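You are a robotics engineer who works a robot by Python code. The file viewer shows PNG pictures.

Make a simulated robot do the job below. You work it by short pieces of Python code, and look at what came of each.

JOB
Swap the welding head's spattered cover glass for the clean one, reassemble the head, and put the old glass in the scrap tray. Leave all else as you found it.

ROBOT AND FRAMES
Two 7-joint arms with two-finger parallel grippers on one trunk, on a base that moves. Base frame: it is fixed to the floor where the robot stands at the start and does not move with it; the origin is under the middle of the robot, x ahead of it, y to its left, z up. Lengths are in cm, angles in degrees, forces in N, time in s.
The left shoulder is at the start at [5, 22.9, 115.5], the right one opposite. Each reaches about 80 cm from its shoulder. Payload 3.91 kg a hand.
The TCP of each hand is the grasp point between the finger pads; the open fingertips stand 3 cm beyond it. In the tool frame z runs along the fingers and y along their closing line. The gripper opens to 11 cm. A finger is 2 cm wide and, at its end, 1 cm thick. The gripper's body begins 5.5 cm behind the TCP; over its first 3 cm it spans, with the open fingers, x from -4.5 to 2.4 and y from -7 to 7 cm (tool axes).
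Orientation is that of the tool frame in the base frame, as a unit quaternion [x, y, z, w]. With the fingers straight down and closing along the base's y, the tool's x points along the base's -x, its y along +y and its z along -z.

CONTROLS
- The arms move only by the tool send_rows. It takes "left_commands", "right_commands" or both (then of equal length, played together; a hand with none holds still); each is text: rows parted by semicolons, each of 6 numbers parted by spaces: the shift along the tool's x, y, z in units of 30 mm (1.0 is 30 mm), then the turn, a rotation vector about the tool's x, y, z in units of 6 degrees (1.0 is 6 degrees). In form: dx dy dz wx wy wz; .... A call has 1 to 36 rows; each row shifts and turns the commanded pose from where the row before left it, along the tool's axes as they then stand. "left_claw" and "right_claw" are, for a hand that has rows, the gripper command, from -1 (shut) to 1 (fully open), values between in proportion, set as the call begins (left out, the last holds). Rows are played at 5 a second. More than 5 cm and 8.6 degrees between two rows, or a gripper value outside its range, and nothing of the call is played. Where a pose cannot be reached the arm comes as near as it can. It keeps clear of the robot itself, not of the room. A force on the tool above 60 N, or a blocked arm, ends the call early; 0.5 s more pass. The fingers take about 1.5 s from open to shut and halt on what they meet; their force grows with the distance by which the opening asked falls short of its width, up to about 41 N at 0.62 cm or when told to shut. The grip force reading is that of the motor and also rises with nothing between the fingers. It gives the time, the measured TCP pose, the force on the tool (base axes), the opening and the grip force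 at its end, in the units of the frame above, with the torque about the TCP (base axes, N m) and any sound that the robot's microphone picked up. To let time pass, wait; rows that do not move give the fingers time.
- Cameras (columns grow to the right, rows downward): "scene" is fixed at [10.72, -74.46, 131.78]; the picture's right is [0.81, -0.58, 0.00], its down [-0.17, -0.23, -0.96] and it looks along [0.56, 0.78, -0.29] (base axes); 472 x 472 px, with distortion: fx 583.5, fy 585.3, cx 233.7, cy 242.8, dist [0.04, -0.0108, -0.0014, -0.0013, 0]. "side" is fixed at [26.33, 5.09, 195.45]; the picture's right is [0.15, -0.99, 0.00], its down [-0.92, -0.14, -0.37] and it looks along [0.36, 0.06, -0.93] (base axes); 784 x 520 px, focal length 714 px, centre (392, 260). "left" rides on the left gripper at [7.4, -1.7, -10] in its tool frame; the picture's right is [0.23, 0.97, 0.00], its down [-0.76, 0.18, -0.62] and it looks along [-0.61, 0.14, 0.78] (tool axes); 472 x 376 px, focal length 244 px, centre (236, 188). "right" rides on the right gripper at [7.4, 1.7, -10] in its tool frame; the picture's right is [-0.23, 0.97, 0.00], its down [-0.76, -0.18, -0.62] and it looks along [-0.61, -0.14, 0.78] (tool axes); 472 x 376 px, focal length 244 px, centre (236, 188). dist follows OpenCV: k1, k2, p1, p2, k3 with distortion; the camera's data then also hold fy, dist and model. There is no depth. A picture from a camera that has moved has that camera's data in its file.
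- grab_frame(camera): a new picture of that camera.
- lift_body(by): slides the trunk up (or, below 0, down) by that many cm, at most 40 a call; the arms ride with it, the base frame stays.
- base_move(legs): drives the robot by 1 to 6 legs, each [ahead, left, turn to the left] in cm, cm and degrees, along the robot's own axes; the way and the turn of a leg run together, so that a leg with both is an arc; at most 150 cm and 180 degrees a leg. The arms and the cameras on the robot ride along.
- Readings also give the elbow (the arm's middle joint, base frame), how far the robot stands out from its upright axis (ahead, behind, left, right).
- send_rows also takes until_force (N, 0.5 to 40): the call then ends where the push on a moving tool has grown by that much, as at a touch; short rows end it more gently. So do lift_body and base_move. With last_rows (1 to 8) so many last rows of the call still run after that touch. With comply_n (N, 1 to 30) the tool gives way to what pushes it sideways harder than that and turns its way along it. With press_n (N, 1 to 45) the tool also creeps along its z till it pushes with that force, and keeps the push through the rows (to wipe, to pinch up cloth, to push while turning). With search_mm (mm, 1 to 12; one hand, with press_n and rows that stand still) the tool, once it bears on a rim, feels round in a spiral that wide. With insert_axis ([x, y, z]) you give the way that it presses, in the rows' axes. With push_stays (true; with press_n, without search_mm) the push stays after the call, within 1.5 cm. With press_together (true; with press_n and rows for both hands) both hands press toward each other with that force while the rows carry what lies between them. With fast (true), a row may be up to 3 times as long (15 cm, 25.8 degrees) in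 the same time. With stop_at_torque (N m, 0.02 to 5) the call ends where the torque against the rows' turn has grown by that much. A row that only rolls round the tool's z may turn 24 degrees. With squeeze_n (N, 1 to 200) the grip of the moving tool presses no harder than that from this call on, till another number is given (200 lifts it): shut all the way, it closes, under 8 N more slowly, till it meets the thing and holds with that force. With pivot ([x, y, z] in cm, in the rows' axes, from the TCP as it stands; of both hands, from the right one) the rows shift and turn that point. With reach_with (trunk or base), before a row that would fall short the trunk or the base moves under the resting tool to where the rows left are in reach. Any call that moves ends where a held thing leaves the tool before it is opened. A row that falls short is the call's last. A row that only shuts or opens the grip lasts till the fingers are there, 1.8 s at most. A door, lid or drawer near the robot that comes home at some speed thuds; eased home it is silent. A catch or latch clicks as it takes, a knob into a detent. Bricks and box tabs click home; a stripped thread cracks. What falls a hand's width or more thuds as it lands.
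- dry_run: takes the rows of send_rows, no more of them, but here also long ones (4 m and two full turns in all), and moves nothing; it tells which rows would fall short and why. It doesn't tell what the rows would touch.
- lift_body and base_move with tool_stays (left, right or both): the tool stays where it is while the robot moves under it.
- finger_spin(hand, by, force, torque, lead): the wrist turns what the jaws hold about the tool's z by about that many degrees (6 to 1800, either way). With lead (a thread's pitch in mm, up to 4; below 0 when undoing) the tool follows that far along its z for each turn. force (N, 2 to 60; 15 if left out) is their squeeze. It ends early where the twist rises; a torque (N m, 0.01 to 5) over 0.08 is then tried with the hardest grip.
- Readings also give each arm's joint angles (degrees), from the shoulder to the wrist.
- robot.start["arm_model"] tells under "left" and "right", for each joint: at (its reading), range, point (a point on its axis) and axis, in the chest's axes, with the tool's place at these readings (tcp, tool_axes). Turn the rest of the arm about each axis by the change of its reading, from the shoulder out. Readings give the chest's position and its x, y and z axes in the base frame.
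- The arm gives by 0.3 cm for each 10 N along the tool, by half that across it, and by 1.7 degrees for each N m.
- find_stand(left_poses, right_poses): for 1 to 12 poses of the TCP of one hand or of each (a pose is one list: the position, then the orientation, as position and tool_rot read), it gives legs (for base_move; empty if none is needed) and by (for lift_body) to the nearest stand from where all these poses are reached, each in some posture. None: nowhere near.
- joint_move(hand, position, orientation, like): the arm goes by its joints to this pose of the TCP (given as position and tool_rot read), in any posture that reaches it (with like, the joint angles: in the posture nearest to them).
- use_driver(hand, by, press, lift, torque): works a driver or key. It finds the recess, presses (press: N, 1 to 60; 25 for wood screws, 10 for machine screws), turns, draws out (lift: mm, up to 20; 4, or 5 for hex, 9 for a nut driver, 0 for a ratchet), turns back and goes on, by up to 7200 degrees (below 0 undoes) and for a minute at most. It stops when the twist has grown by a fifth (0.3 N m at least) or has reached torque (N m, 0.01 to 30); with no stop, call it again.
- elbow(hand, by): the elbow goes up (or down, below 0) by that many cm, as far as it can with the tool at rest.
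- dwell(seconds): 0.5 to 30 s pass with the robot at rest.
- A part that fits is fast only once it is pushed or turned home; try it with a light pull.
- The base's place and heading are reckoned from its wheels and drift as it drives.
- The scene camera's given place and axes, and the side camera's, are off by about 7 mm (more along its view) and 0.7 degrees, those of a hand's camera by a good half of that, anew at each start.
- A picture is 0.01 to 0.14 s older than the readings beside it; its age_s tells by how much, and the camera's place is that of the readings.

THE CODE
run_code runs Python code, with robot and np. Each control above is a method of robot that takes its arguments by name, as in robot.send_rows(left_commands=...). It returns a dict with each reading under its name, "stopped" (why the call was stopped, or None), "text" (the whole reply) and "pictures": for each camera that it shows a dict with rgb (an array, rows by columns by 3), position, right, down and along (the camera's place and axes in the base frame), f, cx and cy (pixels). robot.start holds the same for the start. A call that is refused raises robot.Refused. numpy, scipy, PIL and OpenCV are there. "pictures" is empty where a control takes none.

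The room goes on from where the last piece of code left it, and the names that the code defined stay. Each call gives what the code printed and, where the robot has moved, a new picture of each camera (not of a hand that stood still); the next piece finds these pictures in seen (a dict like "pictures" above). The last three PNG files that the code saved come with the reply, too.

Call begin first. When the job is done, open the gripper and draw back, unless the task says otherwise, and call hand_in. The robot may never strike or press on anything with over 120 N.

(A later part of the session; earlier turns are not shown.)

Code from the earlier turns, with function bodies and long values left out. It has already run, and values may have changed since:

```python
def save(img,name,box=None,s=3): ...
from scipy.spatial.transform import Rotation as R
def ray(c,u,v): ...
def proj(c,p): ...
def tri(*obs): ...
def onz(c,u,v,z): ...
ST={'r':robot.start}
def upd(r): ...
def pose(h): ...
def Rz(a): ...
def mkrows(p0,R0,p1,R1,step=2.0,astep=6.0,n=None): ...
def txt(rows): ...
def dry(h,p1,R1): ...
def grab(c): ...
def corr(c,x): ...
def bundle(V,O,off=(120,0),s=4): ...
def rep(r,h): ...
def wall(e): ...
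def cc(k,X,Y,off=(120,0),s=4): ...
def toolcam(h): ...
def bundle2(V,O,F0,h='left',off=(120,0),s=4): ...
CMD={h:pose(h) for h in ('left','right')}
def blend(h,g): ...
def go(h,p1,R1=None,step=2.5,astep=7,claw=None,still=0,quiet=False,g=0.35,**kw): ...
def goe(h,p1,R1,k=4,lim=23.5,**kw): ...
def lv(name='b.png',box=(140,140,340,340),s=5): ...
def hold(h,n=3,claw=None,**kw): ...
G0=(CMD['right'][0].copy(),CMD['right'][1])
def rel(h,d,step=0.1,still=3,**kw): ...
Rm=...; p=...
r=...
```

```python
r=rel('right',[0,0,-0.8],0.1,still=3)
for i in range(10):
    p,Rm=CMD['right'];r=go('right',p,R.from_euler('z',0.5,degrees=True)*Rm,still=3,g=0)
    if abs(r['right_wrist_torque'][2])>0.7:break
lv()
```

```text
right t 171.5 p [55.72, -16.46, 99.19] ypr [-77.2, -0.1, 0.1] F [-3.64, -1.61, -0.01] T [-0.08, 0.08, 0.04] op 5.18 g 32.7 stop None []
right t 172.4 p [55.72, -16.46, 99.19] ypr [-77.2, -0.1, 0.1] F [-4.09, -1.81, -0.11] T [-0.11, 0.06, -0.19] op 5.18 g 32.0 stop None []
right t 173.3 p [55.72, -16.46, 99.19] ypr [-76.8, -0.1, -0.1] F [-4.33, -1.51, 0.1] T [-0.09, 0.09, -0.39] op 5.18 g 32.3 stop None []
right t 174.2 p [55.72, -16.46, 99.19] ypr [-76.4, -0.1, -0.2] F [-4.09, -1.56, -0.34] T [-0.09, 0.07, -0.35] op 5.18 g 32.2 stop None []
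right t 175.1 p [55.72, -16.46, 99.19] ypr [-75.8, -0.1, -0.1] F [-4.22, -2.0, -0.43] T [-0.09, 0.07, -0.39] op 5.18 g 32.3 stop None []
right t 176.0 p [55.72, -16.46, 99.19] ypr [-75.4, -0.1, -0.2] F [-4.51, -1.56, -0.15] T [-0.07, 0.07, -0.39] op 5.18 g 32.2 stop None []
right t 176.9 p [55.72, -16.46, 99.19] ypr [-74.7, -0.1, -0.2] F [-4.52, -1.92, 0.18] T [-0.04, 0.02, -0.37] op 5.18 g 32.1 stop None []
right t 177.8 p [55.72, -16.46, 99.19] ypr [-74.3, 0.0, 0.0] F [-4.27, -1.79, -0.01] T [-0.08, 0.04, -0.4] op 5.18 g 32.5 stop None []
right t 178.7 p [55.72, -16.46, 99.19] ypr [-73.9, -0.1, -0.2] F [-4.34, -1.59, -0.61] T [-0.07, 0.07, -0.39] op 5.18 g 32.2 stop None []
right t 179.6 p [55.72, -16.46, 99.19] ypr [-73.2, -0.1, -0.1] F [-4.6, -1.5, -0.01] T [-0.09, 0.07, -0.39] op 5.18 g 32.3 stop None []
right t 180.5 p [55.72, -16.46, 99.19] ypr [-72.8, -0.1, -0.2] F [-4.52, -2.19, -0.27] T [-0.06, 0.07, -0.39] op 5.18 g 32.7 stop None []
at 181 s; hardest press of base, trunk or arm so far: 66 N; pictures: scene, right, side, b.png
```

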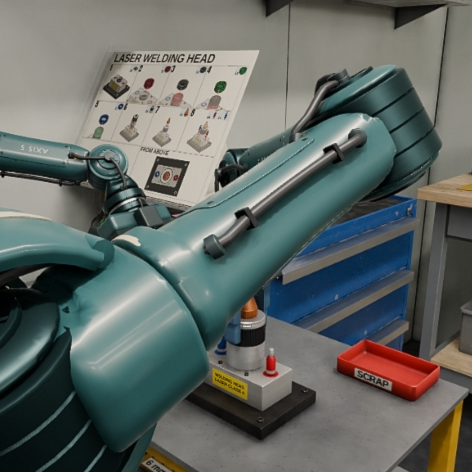

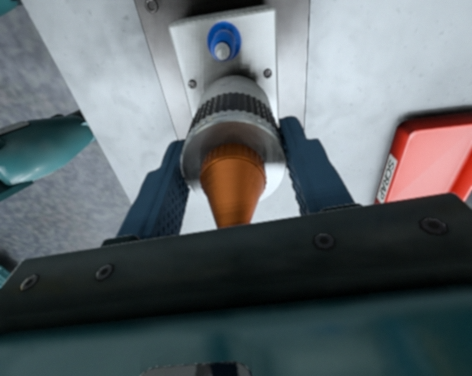

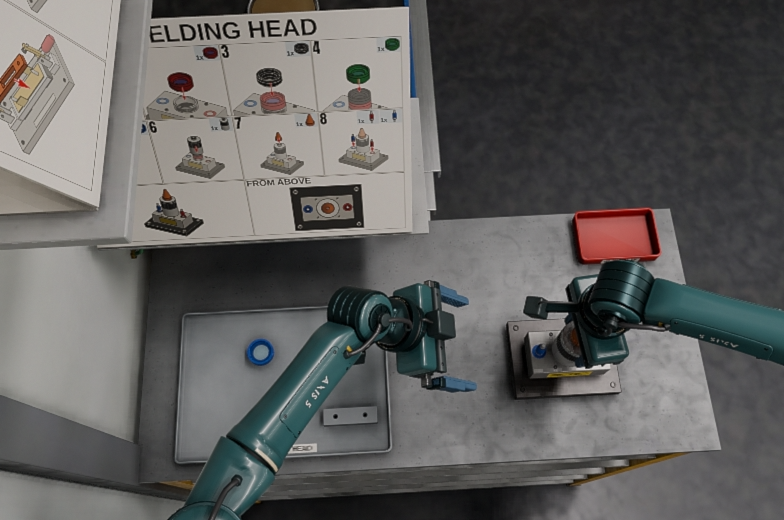

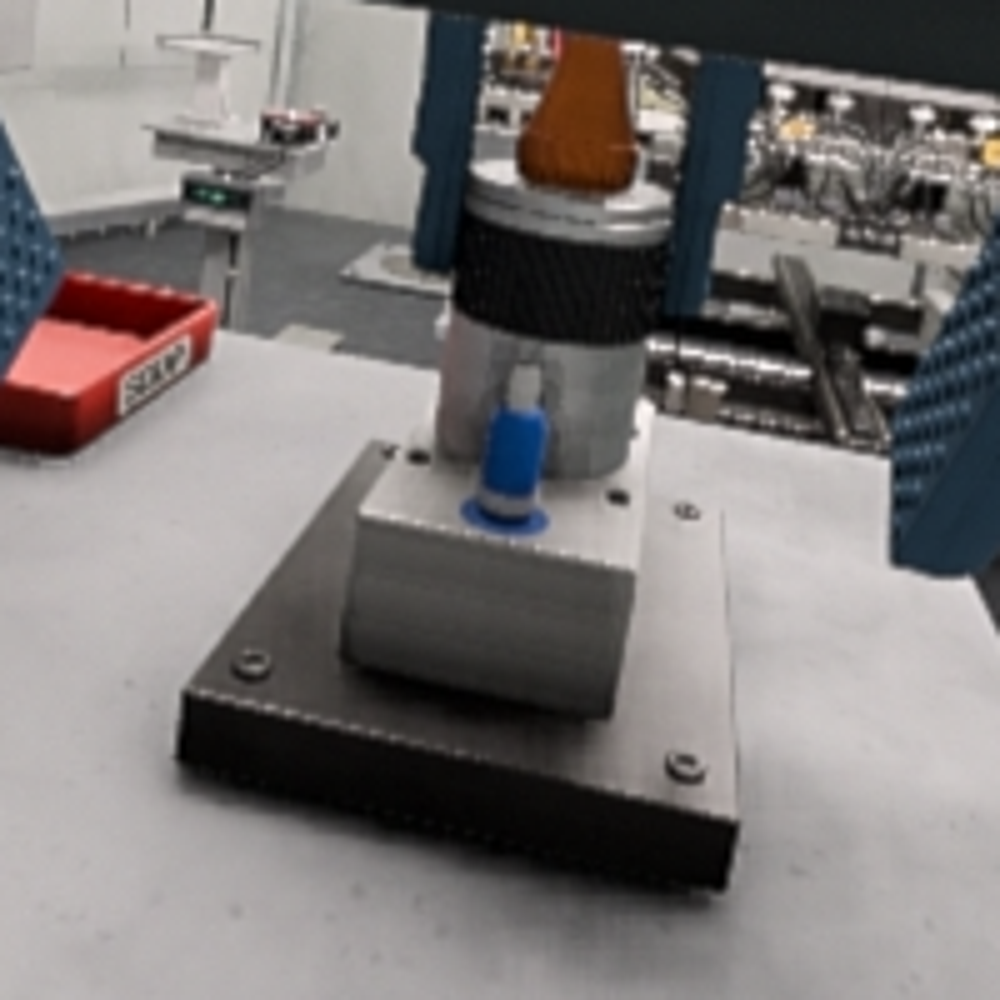

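```python
r=rel('right',[-0.07,-0.03,0],0.1,still=3)
LOG=[]
def yawof(Rm): return (Rm*R.from_quat([0,1,0,0]).inv()).as_euler('ZYX',degrees=True)[0]
def twist(h,da,astep=1.5,relax=True,**kw):
    p,Rm=CMD[h]
    f=np.array(ST['r'].get(h+'_mean force',[0,0,0]))
    dp=np.clip(f*[0.010,0.010,0.025],-0.1,0.1) if relax else np.zeros(3)
    r=go(h,p+dp,R.from_euler('z',da,degrees=True)*Rm,astep=astep,still=3,g=0,quiet=True,**kw)
    snd=[l for l in r['text'].split('\n') if not l.startswith(('left_','right_','time','trunk','robot x','stands','chest','at ','hardest','stops so','left joints','right joints'))]
    print('cmd',CMD[h][0].round(2),round(yawof(CMD[h][1]),1),'meas',r[h+'_position'],round(yawof(pose(h)[1]),1),'F',r.get(h+'_mean force'),'T',r[h+'_wrist_torque'],r[h+'_opening'],snd)
    LOG.append((CMD[h][0].copy(),yawof(CMD[h][1]),r[h+'_wrist_torque'][2]))
    return r
for i in range(10):
    r=twist('right',5)
    if abs(r['right_wrist_torque'][2])>0.7 or r['stopped']:break
lv()
```

```text
right t 181.4 p [55.72, -16.46, 99.19] ypr [-72.8, -0.1, -0.2] F [-2.75, 0.11, -0.14] T [-0.14, 0.12, -0.37] op 5.18 g 32.4 stop None []
cmd [ 55.59 -16.36  99.21] -66.4 meas [55.72, -16.46, 99.19] -67.8 F [2.8, 0.62, 0.51] T [-0.01, 0.06, -0.34] 5.18 []
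cmd [ 55.62 -16.35  99.22] -61.4 meas [55.73, -16.46, 99.19] -62.3 F [0.87, 2.6, -0.05] T [-0.04, -0.04, -0.25] 5.18 []
cmd [ 55.63 -16.33  99.22] -56.4 meas [55.73, -16.46, 99.19] -57.4 F [0.5, 1.3, -0.04] T [0.01, 0.02, -0.15] 5.18 []
cmd [ 55.63 -16.31  99.22] -51.4 meas [55.74, -16.45, 99.2] -52.0 F [2.91, 2.02, -0.15] T [-0.04, 0.02, -0.08] 5.18 []
cmd [ 55.66 -16.29  99.21] -46.4 meas [55.74, -16.45, 99.2] -46.8 F [1.66, 2.81, 0.46] T [-0.02, -0.01, -0.03] 5.18 []
cmd [ 55.68 -16.27  99.22] -41.4 meas [55.75, -16.44, 99.2] -42.2 F [0.32, 0.22, 0.17] T [-0.02, 0.0, -0.01] 5.18 []
cmd [ 55.68 -16.26  99.23] -36.4 meas [55.75, -16.44, 99.2] -37.0 F [0.26, 0.03, -0.17] T [-0.06, 0.06, -0.08] 5.18 []
cmd [ 55.69 -16.26  99.22] -31.4 meas [55.75, -16.44, 99.2] -32.2 F [-0.03, 0.14, 0.25] T [0.0, 0.01, -0.03] 5.18 []
cmd [ 55.69 -16.26  99.23] -26.4 meas [55.75, -16.43, 99.21] -27.1 F [0.34, 0.0, -0.15] T [-0.02, 0.03, -0.04] 5.18 []
cmd [ 55.69 -16.26  99.23] -21.4 meas [55.76, -16.43, 99.21] -22.0 F [-0.26, 0.18, -0.14] T [0.01, 0.01, 0.01] 5.18 []
at 196 s; hardest press of base, trunk or arm so far: 66 N; pictures: scene, right, side, b.png
```

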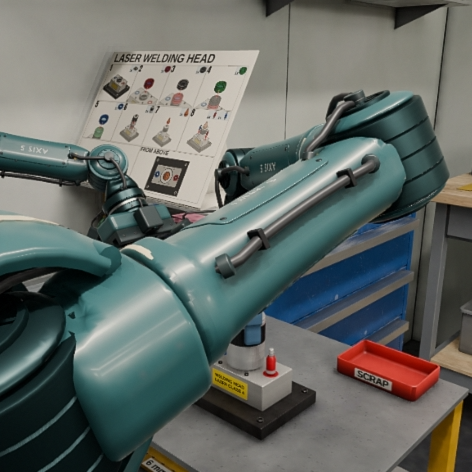

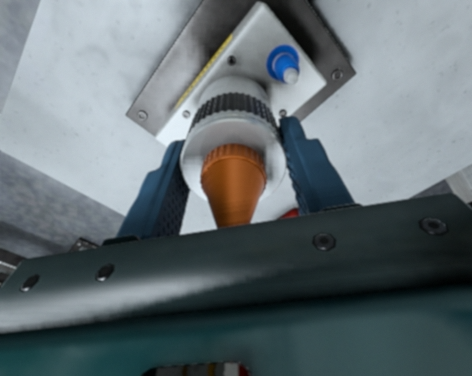

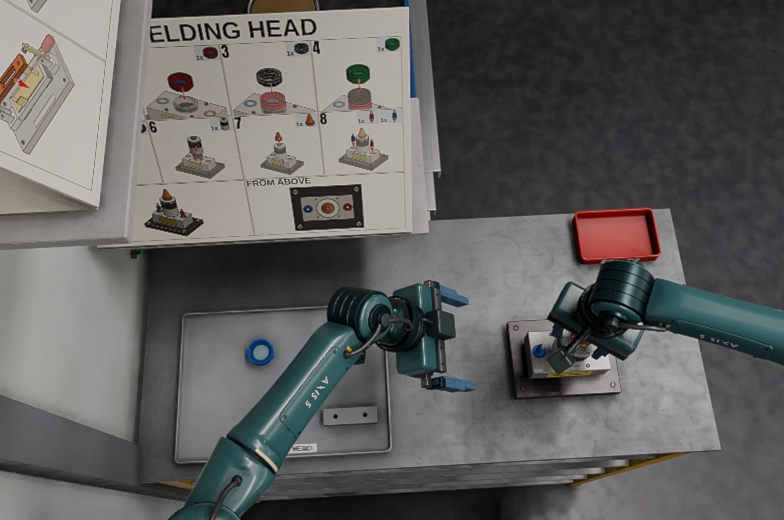

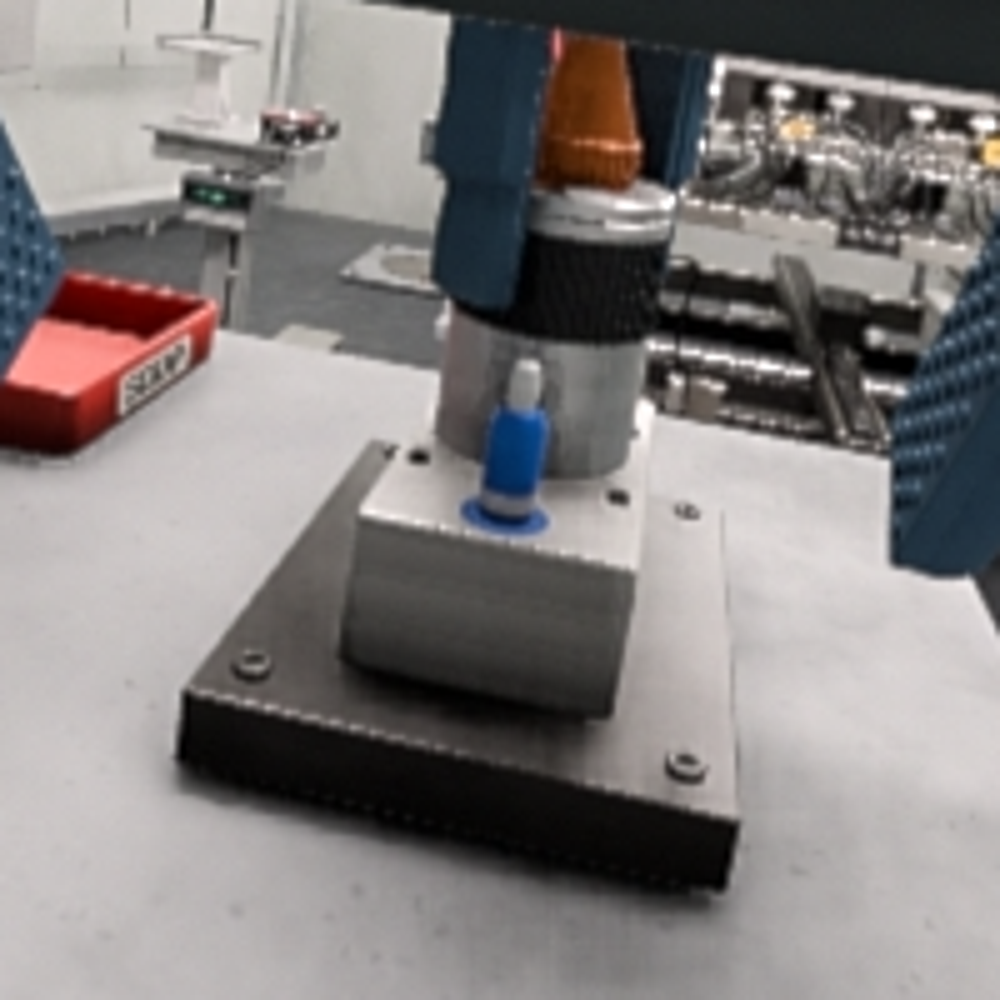

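```python
r=rel('right',[0,0,0.2],0.05,still=3)
if r['right_mean force'][2]<-3.5:
    r=rel('right',[0,0,-0.12],0.05,still=3)
    for i in range(8):
        r=twist('right',10,astep=3,relax=False)
        if abs(r['right_wrist_torque'][2])>0.4 or r['stopped']:break
lv()
```

```text
right t 198.1 p [55.76, -16.43, 99.21] ypr [-22.0, -0.1, -0.1] F [-0.86, 0.05, -5.18] T [0.01, -0.05, 0.0] op 5.18 g 31.7 stop None []
right t 199.8 p [55.76, -16.43, 99.21] ypr [-22.0, -0.1, -0.1] F [-0.79, -0.49, -0.1] T [-0.01, -0.02, -0.01] op 5.18 g 32.1 stop None []
cmd [ 55.69 -16.26  99.31] -11.4 meas [55.76, -16.42, 99.21] -12.4 F [-1.1, -0.03, -0.02] T [0.03, 0.0, -0.03] 5.18 []
cmd [ 55.69 -16.26  99.31] -1.4 meas [55.76, -16.41, 99.22] -1.9 F [-0.86, 0.06, 0.06] T [0.0, 0.01, 0.01] 5.18 []
cmd [ 55.69 -16.26  99.31] 8.6 meas [55.83, -16.32, 99.23] 7.8 F [-0.67, -0.3, 0.1] T [0.01, -0.05, 0.0] 5.18 []
cmd [ 55.69 -16.26  99.31] 18.6 meas [55.83, -16.31, 99.24] 17.8 F [0.7, 2.15, -2.43] T [0.02, -0.01, -0.03] 5.18 []
cmd [ 55.69 -16.26  99.31] 28.6 meas [55.82, -16.3, 99.24] 28.1 F [-1.13, 0.38, -2.43] T [0.0, 0.0, -0.03] 5.18 []
cmd [ 55.69 -16.26  99.31] 38.6 meas [55.82, -16.29, 99.24] 37.9 F [0.27, 3.17, -3.05] T [-0.01, 0.02, -0.03] 5.18 []
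cmd [ 55.69 -16.26  99.31] 48.6 meas [55.81, -16.29, 99.25] 47.9 F [0.4, 2.39, -2.6] T [-0.02, -0.02, -0.02] 5.18 []
cmd [ 55.69 -16.26  99.31] 58.6 meas [55.8, -16.28, 99.25] 57.8 F [-0.72, 0.75, -0.11] T [0.0, -0.02, -0.04] 5.18 []
at 212 s; hardest press of base, trunk or arm so far: 66 N; pictures: scene, right, side, b.png
```

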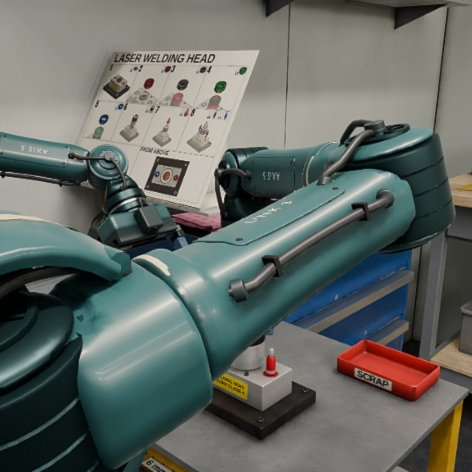

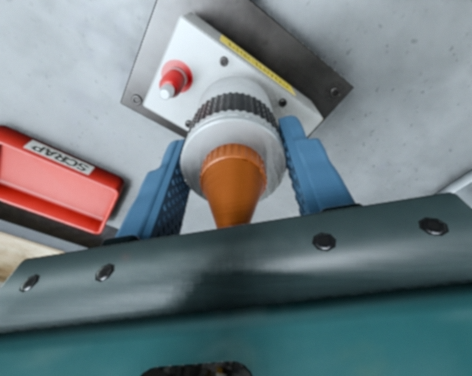

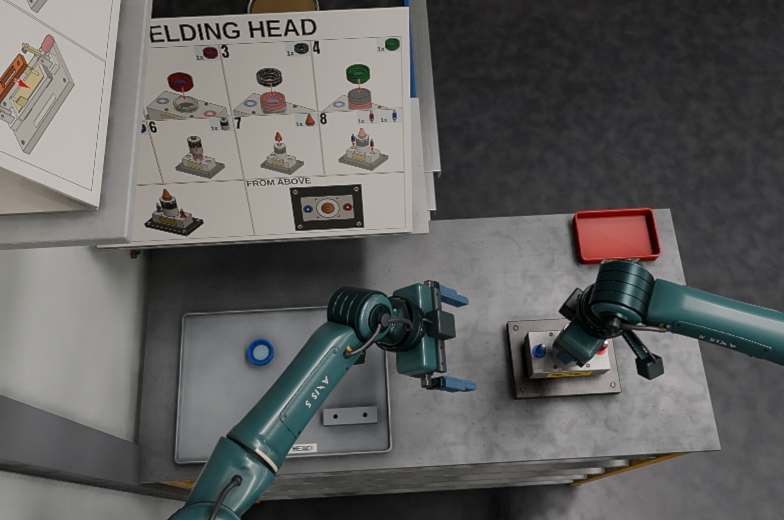

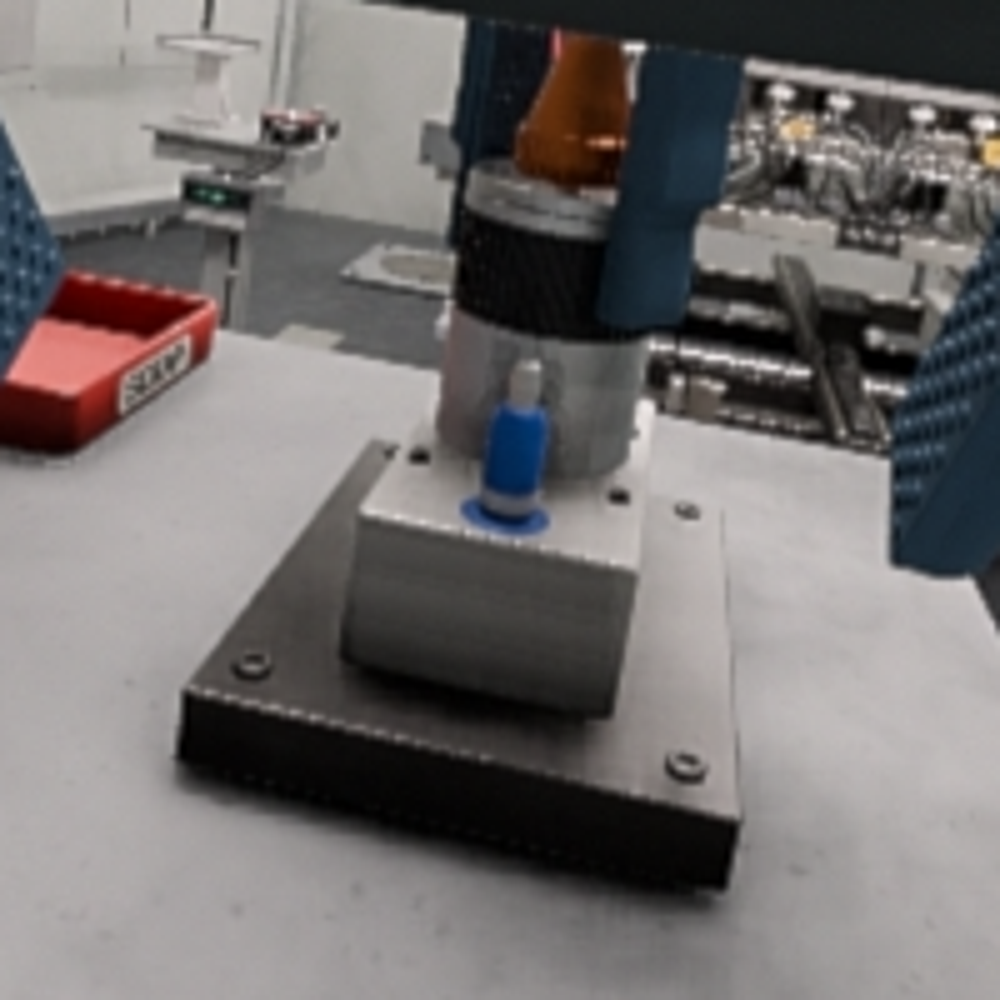

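```python
r=rel('right',[0,0,0.2],0.05,still=3)
held=r['right_mean force'][2]<-3.5
print('held',held)
if held:
    r=rel('right',[0,0,-0.2],0.05,still=2)
    TOT=136.0
    r=hold('right',4,claw=0.2)
    p,Rm=CMD['right']
    r=go('right',p,Rz(58.6-120),astep=8,g=0,quiet=True)
    r=go('right',p,Rz(58.6-240),astep=8,still=2,g=0)
    r=hold('right',8,claw=-1,squeeze_n=35)
    r=hold('right',3)
lv()
```

```text
right t 213.5 p [55.8, -16.28, 99.25] ypr [57.8, -0.1, -0.1] F [-1.2, 0.44, -4.81] T [0.03, -0.03, -0.03] op 5.18 g 32.1 stop None []
held True
right t 215.0 p [55.8, -16.28, 99.25] ypr [57.8, -0.1, -0.1] F [0.48, 2.51, -1.24] T [-0.08, 0.01, -0.06] op 5.18 g 31.9 stop None []
right t 217.2 p [55.76, -16.46, 99.29] ypr [57.8, -0.1, -0.1] F [0.27, 0.76, -0.97] T [0.01, -0.02, 0.02] op 6.6 g 0.0 stop None []
right t 224.4 p [55.73, -16.22, 99.26] ypr [177.8, -0.1, 0.2] F [-0.08, -0.04, -0.07] T [-0.01, 0.0, -0.04] op 6.6 g 0.0 stop None []
right t 226.8 p [55.74, -16.25, 99.26] ypr [177.9, -0.1, 0.2] F [0.12, -0.52, -0.07] T [-0.03, -0.03, 0.01] op 5.1 g 32.1 stop None []
right t 227.5 p [55.74, -16.25, 99.26] ypr [177.9, -0.1, 0.2] F [-0.09, -0.19, 0.03] T [-0.01, -0.01, -0.01] op 5.1 g 32.2 stop None []
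at 228 s; hardest press of base, trunk or arm so far: 66 N; pictures: scene, right, side, b.png
```

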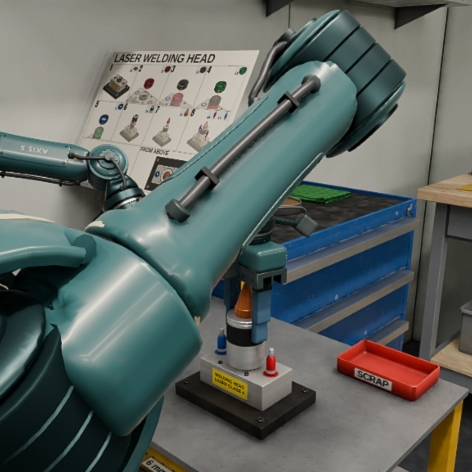

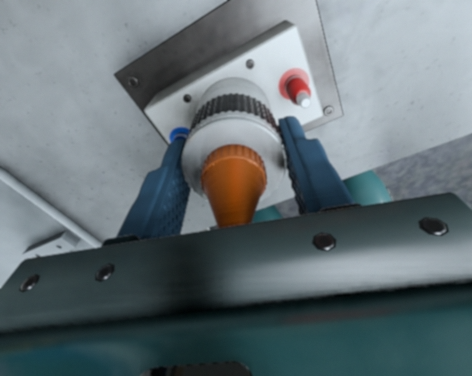

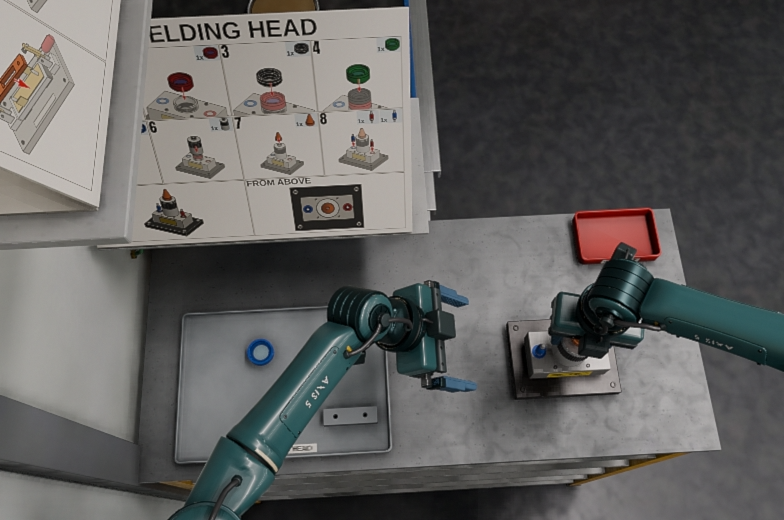

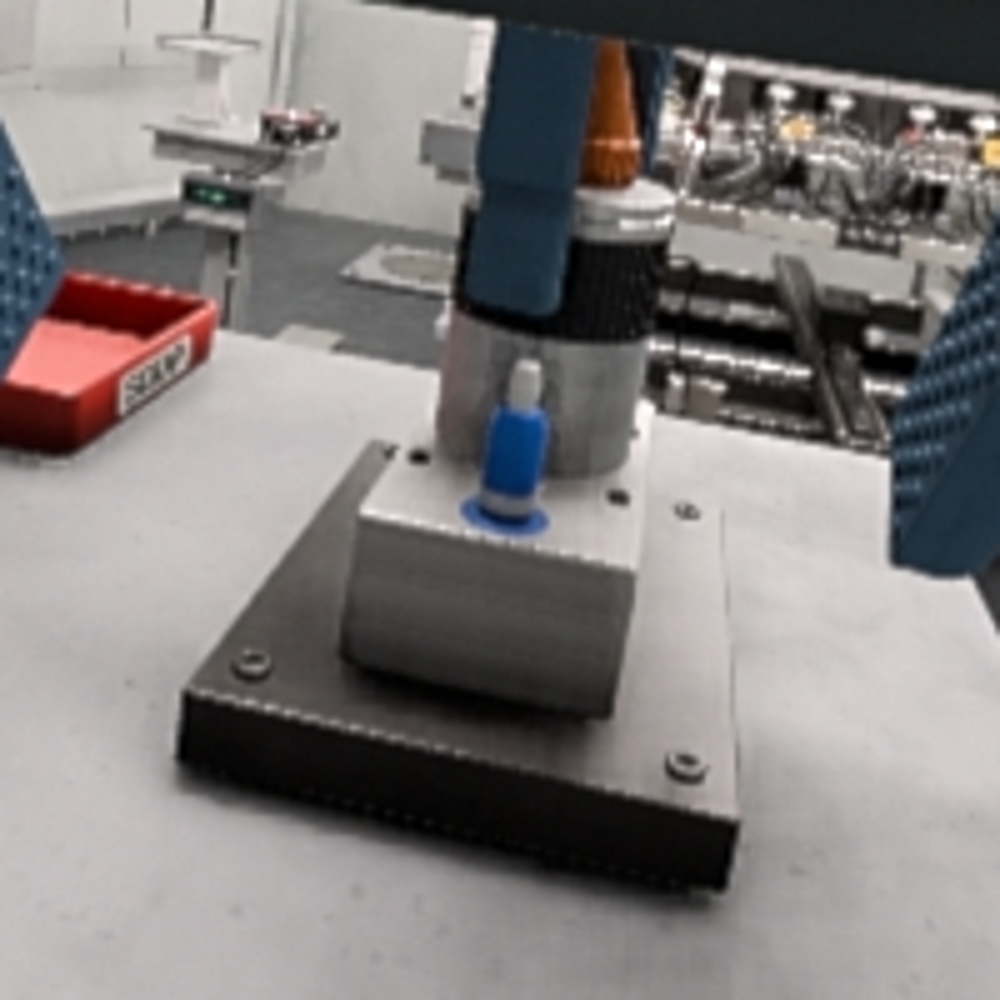

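```python
def unscrew(n):
    global TOT
    for i in range(n):
        p,Rm=CMD['right'];CMDz=p[2]
        r=go('right',p+[0,0,0.012],R.from_euler('z',30,degrees=True)*Rm,astep=4,still=3,g=0,quiet=True,stop_at_torque=0.4)
        TOT+=30
        f0=r.get('right_mean force');
        if r['stopped']: rep(r,'right');return None
        r=rel('right',[0,0,0.25],0.09,still=3,quiet=True)
        f=r['right_mean force']
        print(TOT,'yaw',round(yawof(CMD['right'][1]),1),CMD['right'][0].round(2),r['right_position'],f0,f,r['right_wrist_torque'],r['right_opening'],[l for l in r['text'].split('\n') if 'sound' in l or 'click' in l])
        if f[2]>-3: return True
        r=rel('right',[0,0,-0.25],0.09,still=1,quiet=True)
    return False
free=unscrew(8);print(free)
lv()
```

```text
166.0 yaw -151.4 [ 55.69 -16.26  99.57] [55.74, -16.25, 99.27] [0.01, 0.13, 2.66] [0.04, 0.18, -4.86] [0.03, -0.01, 0.0] 5.1 []
196.0 yaw -121.4 [ 55.69 -16.26  99.58] [55.73, -16.24, 99.28] [0.5, -0.33, 2.27] [-0.45, 0.23, -4.55] [0.03, -0.01, 0.02] 5.1 []
226.0 yaw -91.4 [ 55.69 -16.26  99.59] [55.72, -16.24, 99.3] [-0.06, -0.17, -0.01] [-0.37, 0.48, -5.11] [0.03, -0.03, 0.04] 5.1 []
256.0 yaw -61.4 [ 55.69 -16.26  99.61] [55.71, -16.24, 99.31] [-0.15, 0.39, 2.58] [0.03, 0.84, -2.03] [0.03, -0.04, 0.04] 5.1 []
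True
at 245 s; hardest press of base, trunk or arm so far: 66 N; pictures: scene, right, side, b.png
```

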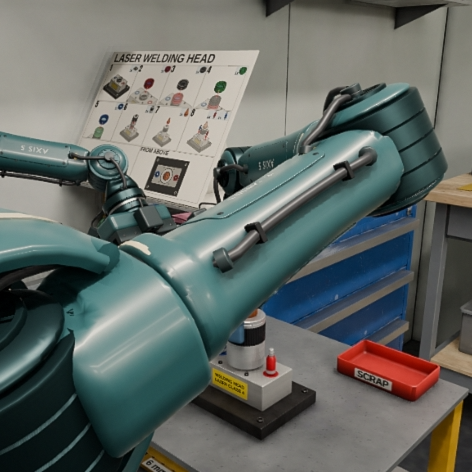

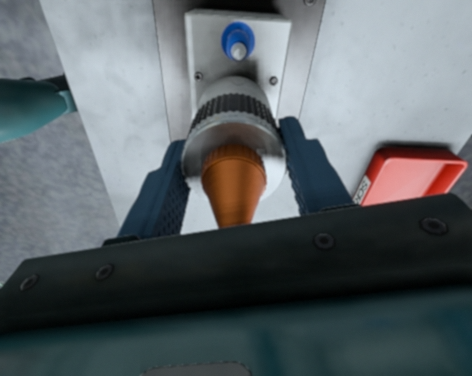

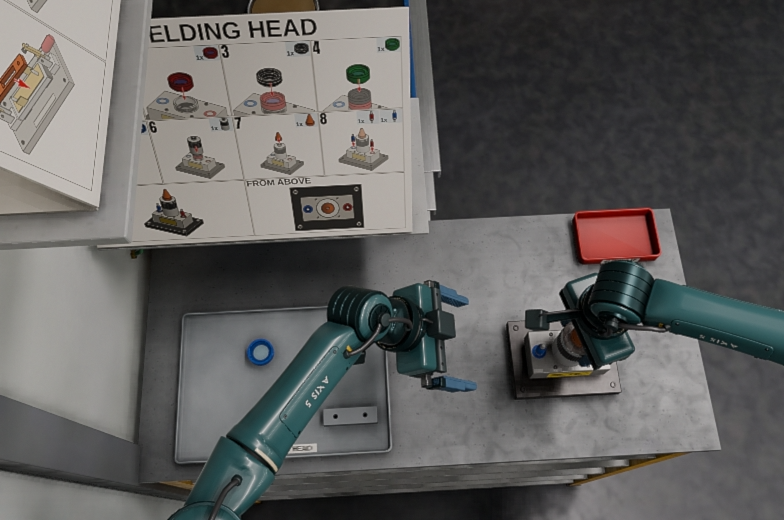

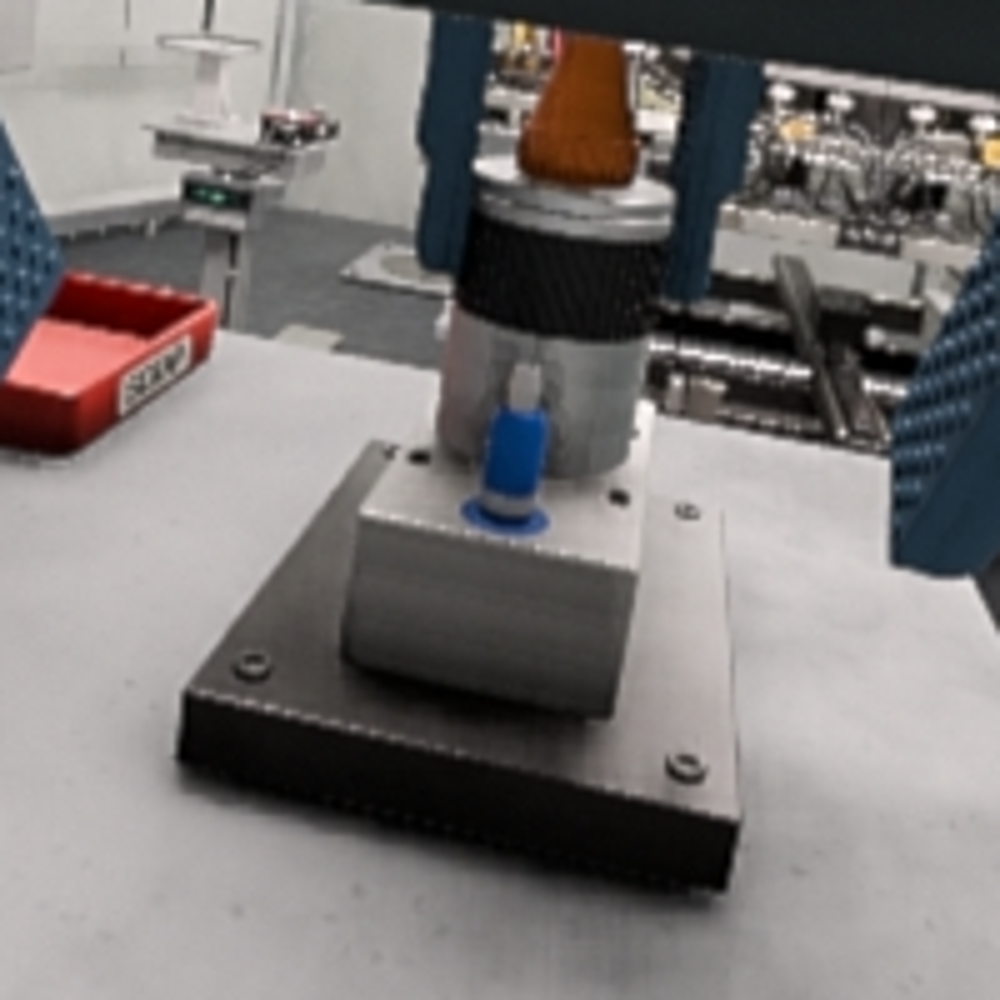

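```python
r=rel('right',[0,0,0.15],0.05,still=3)
if r['right_mean force'][2]<-4:
    r=rel('right',[0,0,-0.3],0.09,still=2)
    def unscrew(n):
        global TOT
        for i in range(n):
            p,Rm=CMD['right']
            r=go('right',p+[0,0,0.012],R.from_euler('z',30,degrees=True)*Rm,astep=4,still=3,g=0,quiet=True,stop_at_torque=0.4)
            TOT+=30
            f0=r.get('right_mean force');
            if r['stopped']: rep(r,'right');return None
            r=rel('right',[0,0,0.3],0.09,still=3,quiet=True)
            f=r['right_mean force']
            print(TOT,'yaw',round(yawof(CMD['right'][1]),1),CMD['right'][0].round(2),r['right_position'],f0,f,r['right_wrist_torque'],r['right_opening'],[l for l in r['text'].split('\n') if 'sound' in l or 'click' in l])
            if f[2]>-3.5: return True
            r=rel('right',[0,0,-0.3],0.09,still=1,quiet=True)
        return False
    print(unscrew(4))
lv()
```

```text
right t 246.1 p [55.71, -16.24, 99.31] ypr [-62.1, -0.5, 0.1] F [-1.4, -0.02, -8.26] T [0.03, -0.05, 0.05] op 5.1 g 32.4 stop None []
right t 247.4 p [55.71, -16.24, 99.31] ypr [-62.1, -0.3, 0.2] F [-1.7, -1.28, 0.02] T [-0.03, 0.03, 0.07] op 5.1 g 32.6 stop None []
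286.0 yaw -31.4 [ 55.69 -16.26  99.77] [55.78, -16.23, 99.48] [-0.66, -1.05, -0.1] [-1.96, -1.27, -8.54] [0.25, -0.18, 0.02] 5.1 []
316.0 yaw -1.4 [ 55.69 -16.26  99.78] [55.78, -16.24, 99.49] [-2.49, -1.6, 0.13] [-3.82, -0.32, -5.95] [0.24, -0.06, -0.01] 5.1 []
346.0 yaw 28.6 [ 55.69 -16.26  99.79] [55.79, -16.25, 99.5] [-2.1, 1.5, 0.1] [-1.63, 0.56, -6.28] [0.03, -0.01, -0.01] 5.1 []
376.0 yaw 58.6 [ 55.69 -16.26  99.8 ] [55.79, -16.25, 99.52] [0.37, -0.33, 2.4] [-0.68, 0.24, -5.51] [0.04, -0.01, 0.02] 5.1 []
False
at 267 s; hardest press of base, trunk or arm so far: 66 N; pictures: scene, right, side, b.png
```

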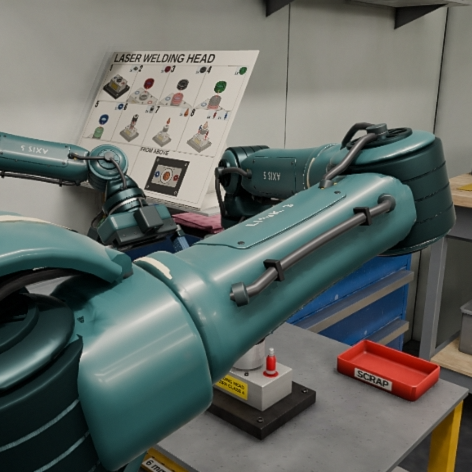

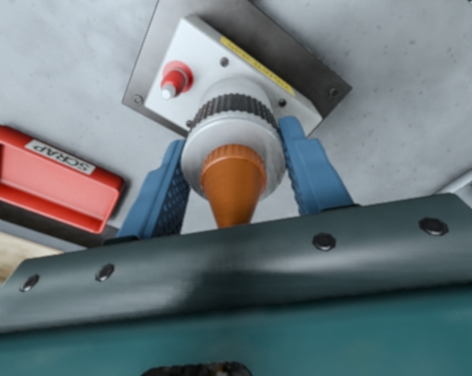

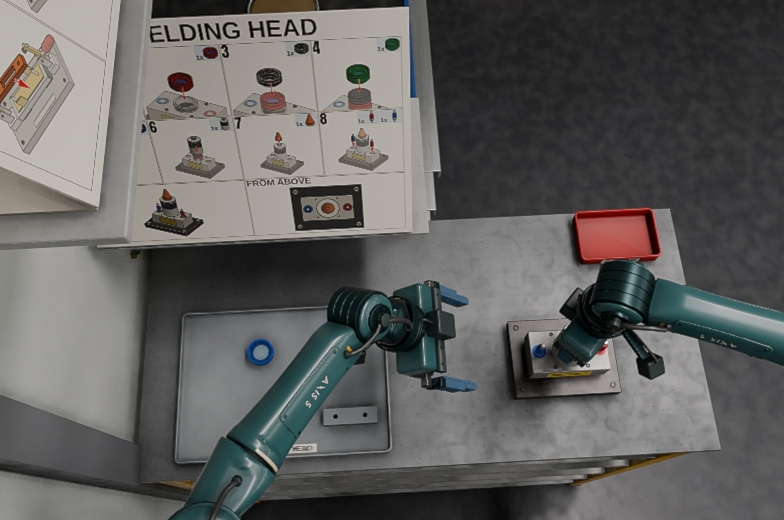

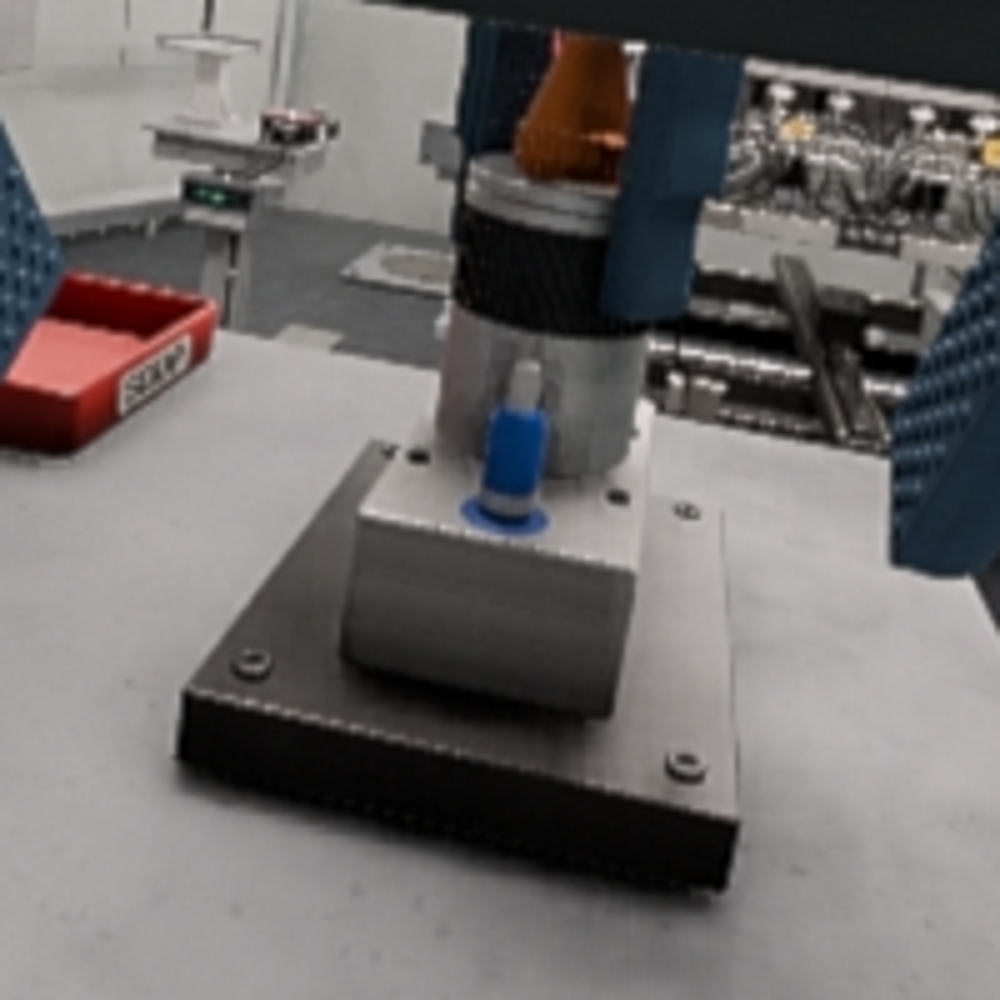

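```python
def regrip(y0,y1,z=None):
    r=hold('right',4,claw=0.2)
    p,Rm=CMD['right']
    if z is not None:p=np.r_[p[:2],z]
    r=go('right',p,Rz((y0+y1)/2),astep=8,g=0,quiet=True)
    r=go('right',p,Rz(y1),astep=8,still=2,g=0)
    r=hold('right',8,claw=-1,squeeze_n=35)
    r=hold('right',3)
regrip(58.6,-181.4,99.4)
print(unscrew(8))
lv()
```

```text
right t 268.4 p [55.79, -16.25, 99.52] ypr [57.9, 0.0, 0.0] F [-0.26, 0.0, -0.02] T [0.02, -0.04, -0.03] op 6.64 g 0.2 stop None []
right t 275.4 p [55.84, -16.43, 99.2] ypr [177.8, 0.0, 0.0] F [0.03, 0.27, -0.06] T [-0.01, 0.01, 0.0] op 6.64 g 0.0 stop None []
right t 277.8 p [55.77, -16.38, 99.2] ypr [177.8, 0.0, 0.0] F [-0.06, 0.02, -0.09] T [-0.01, -0.01, -0.02] op 5.14 g 32.5 stop None []
right t 278.5 p [55.77, -16.38, 99.2] ypr [177.8, 0.0, 0.0] F [-0.26, 0.09, -0.09] T [0.02, 0.0, -0.04] op 5.14 g 32.5 stop None []
406.0 yaw -151.4 [ 55.69 -16.26  99.71] [55.8, -16.31, 99.22] [-0.47, 0.42, -0.16] [-0.66, 0.34, -7.51] [0.03, -0.02, 0.03] 5.14 []
436.0 yaw -121.4 [ 55.69 -16.26  99.72] [55.8, -16.3, 99.23] [-0.11, 0.53, 3.13] [-0.91, 0.63, -7.19] [0.05, -0.04, 0.08] 5.14 []
466.0 yaw -91.4 [ 55.69 -16.26  99.74] [55.79, -16.3, 99.24] [-2.72, -0.37, 0.19] [-1.09, -0.14, -5.75] [0.03, -0.04, -0.04] 5.14 []
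496.0 yaw -61.4 [ 55.69 -16.26  99.75] [55.78, -16.3, 99.25] [-0.63, 0.48, 2.55] [-0.06, 0.54, -5.1] [0.03, -0.02, 0.0] 5.14 []
526.0 yaw -31.4 [ 55.69 -16.26  99.76] [55.77, -16.31, 99.26] [-1.17, 1.03, 2.85] [-1.9, 2.37, -3.19] [0.02, -0.03, -0.03] 5.14 []
True
at 302 s; hardest press of base, trunk or arm so far: 66 N; pictures: scene, right, side, b.png
```

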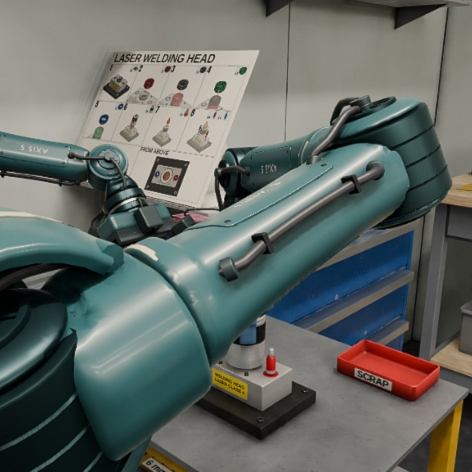

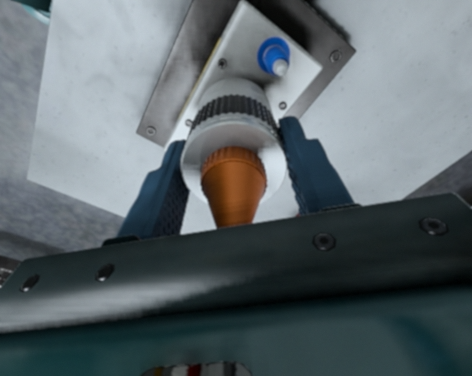

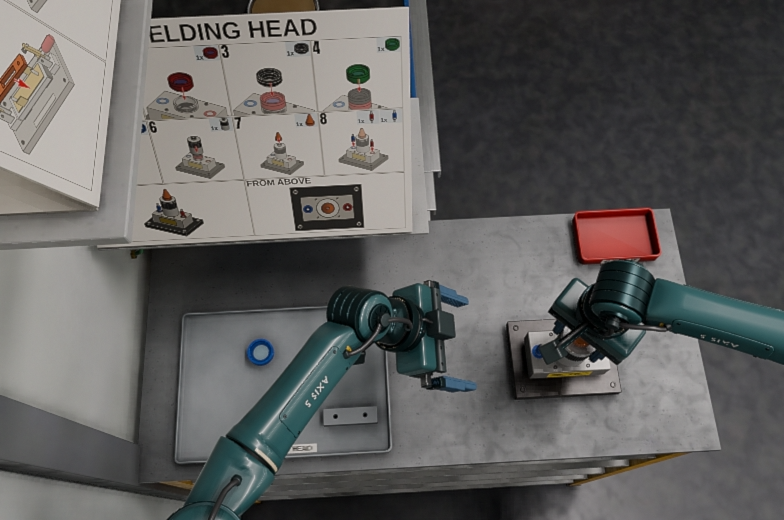

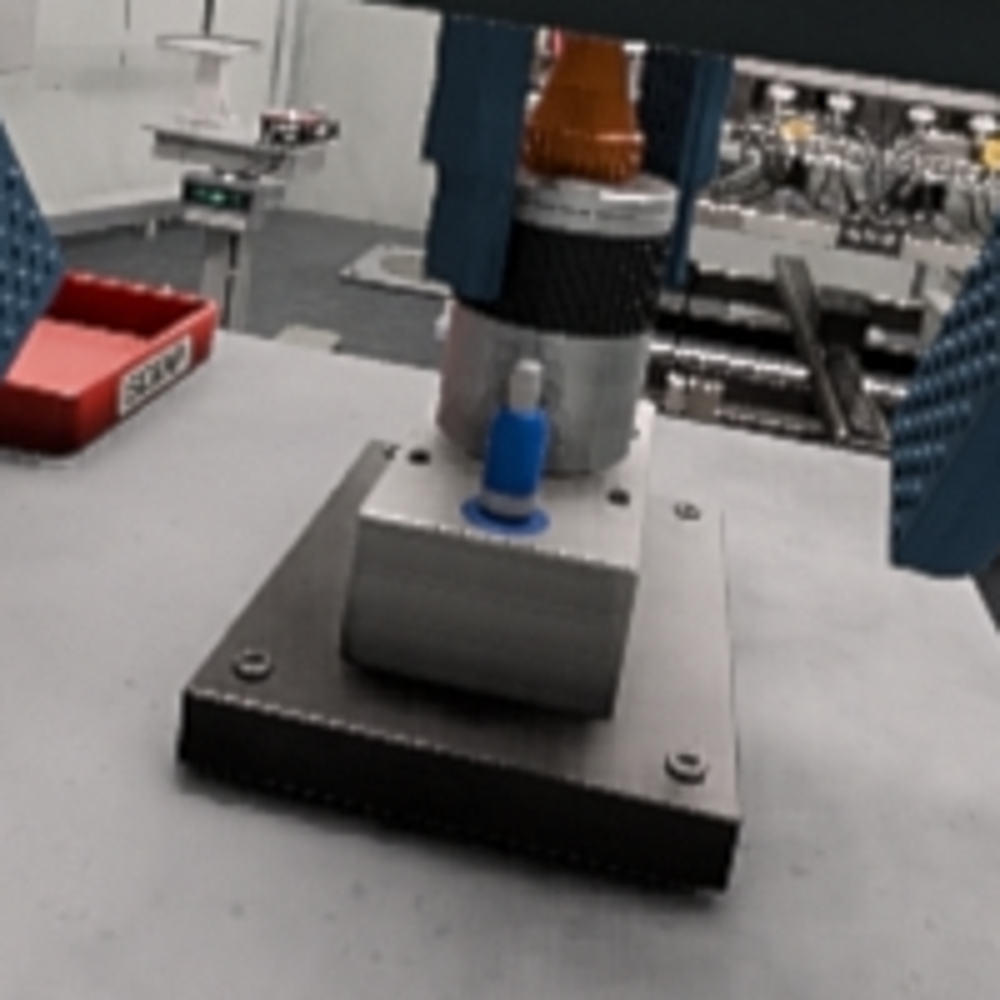

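```python
r=rel('right',[0,0,-0.22],0.09,still=2)
def unscrew(n):
    global TOT
    for i in range(n):
        p,Rm=CMD['right']
        r=go('right',p+[0,0,0.012],R.from_euler('z',30,degrees=True)*Rm,astep=4,still=3,g=0,quiet=True,stop_at_torque=0.4)
        TOT+=30
        f0=r.get('right_mean force');z0=r['right_position'][2]
        if r['stopped']: rep(r,'right');return None
        r=rel('right',[0,0,0.35],0.09,still=3,quiet=True)
        f=r['right_mean force']
        print(TOT,'yaw',round(yawof(CMD['right'][1]),1),CMD['right'][0].round(2),z0,r['right_position'],f0,f,r['right_wrist_torque'],r['right_opening'],[l for l in r['text'].split('\n') if 'sound' in l or 'click' in l])
        if f[2]>-4 and r['right_position'][2]>z0+0.1: return True
        r=rel('right',[0,0,-0.35],0.09,still=1,quiet=True)
    return False
free=unscrew(3);print(free)
lv()
```

```text
right t 303.0 p [55.77, -16.31, 99.26] ypr [-32.2, 0.0, 0.0] F [-2.14, 1.35, -0.1] T [0.01, -0.01, -0.02] op 5.14 g 32.0 stop None []
556.0 yaw -1.4 [ 55.69 -16.26  99.9 ] 99.34 [55.77, -16.23, 99.34] [-3.01, 1.79, -0.33] [-2.61, 1.87, -7.47] [0.07, -0.08, -0.05] 5.14 []
586.0 yaw 28.6 [ 55.69 -16.26  99.91] 99.35 [55.77, -16.24, 99.35] [-2.71, 1.31, 0.28] [-3.16, 1.74, -5.65] [0.05, -0.06, -0.04] 5.14 []
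616.0 yaw 58.6 [ 55.69 -16.26  99.93] 99.36 [55.78, -16.24, 99.36] [0.07, 0.4, 0.24] [-2.23, 1.49, -7.4] [0.05, -0.07, -0.02] 5.14 []
False
at 318 s; hardest press of base, trunk or arm so far: 66 N; pictures: scene, right, side, b.png
```

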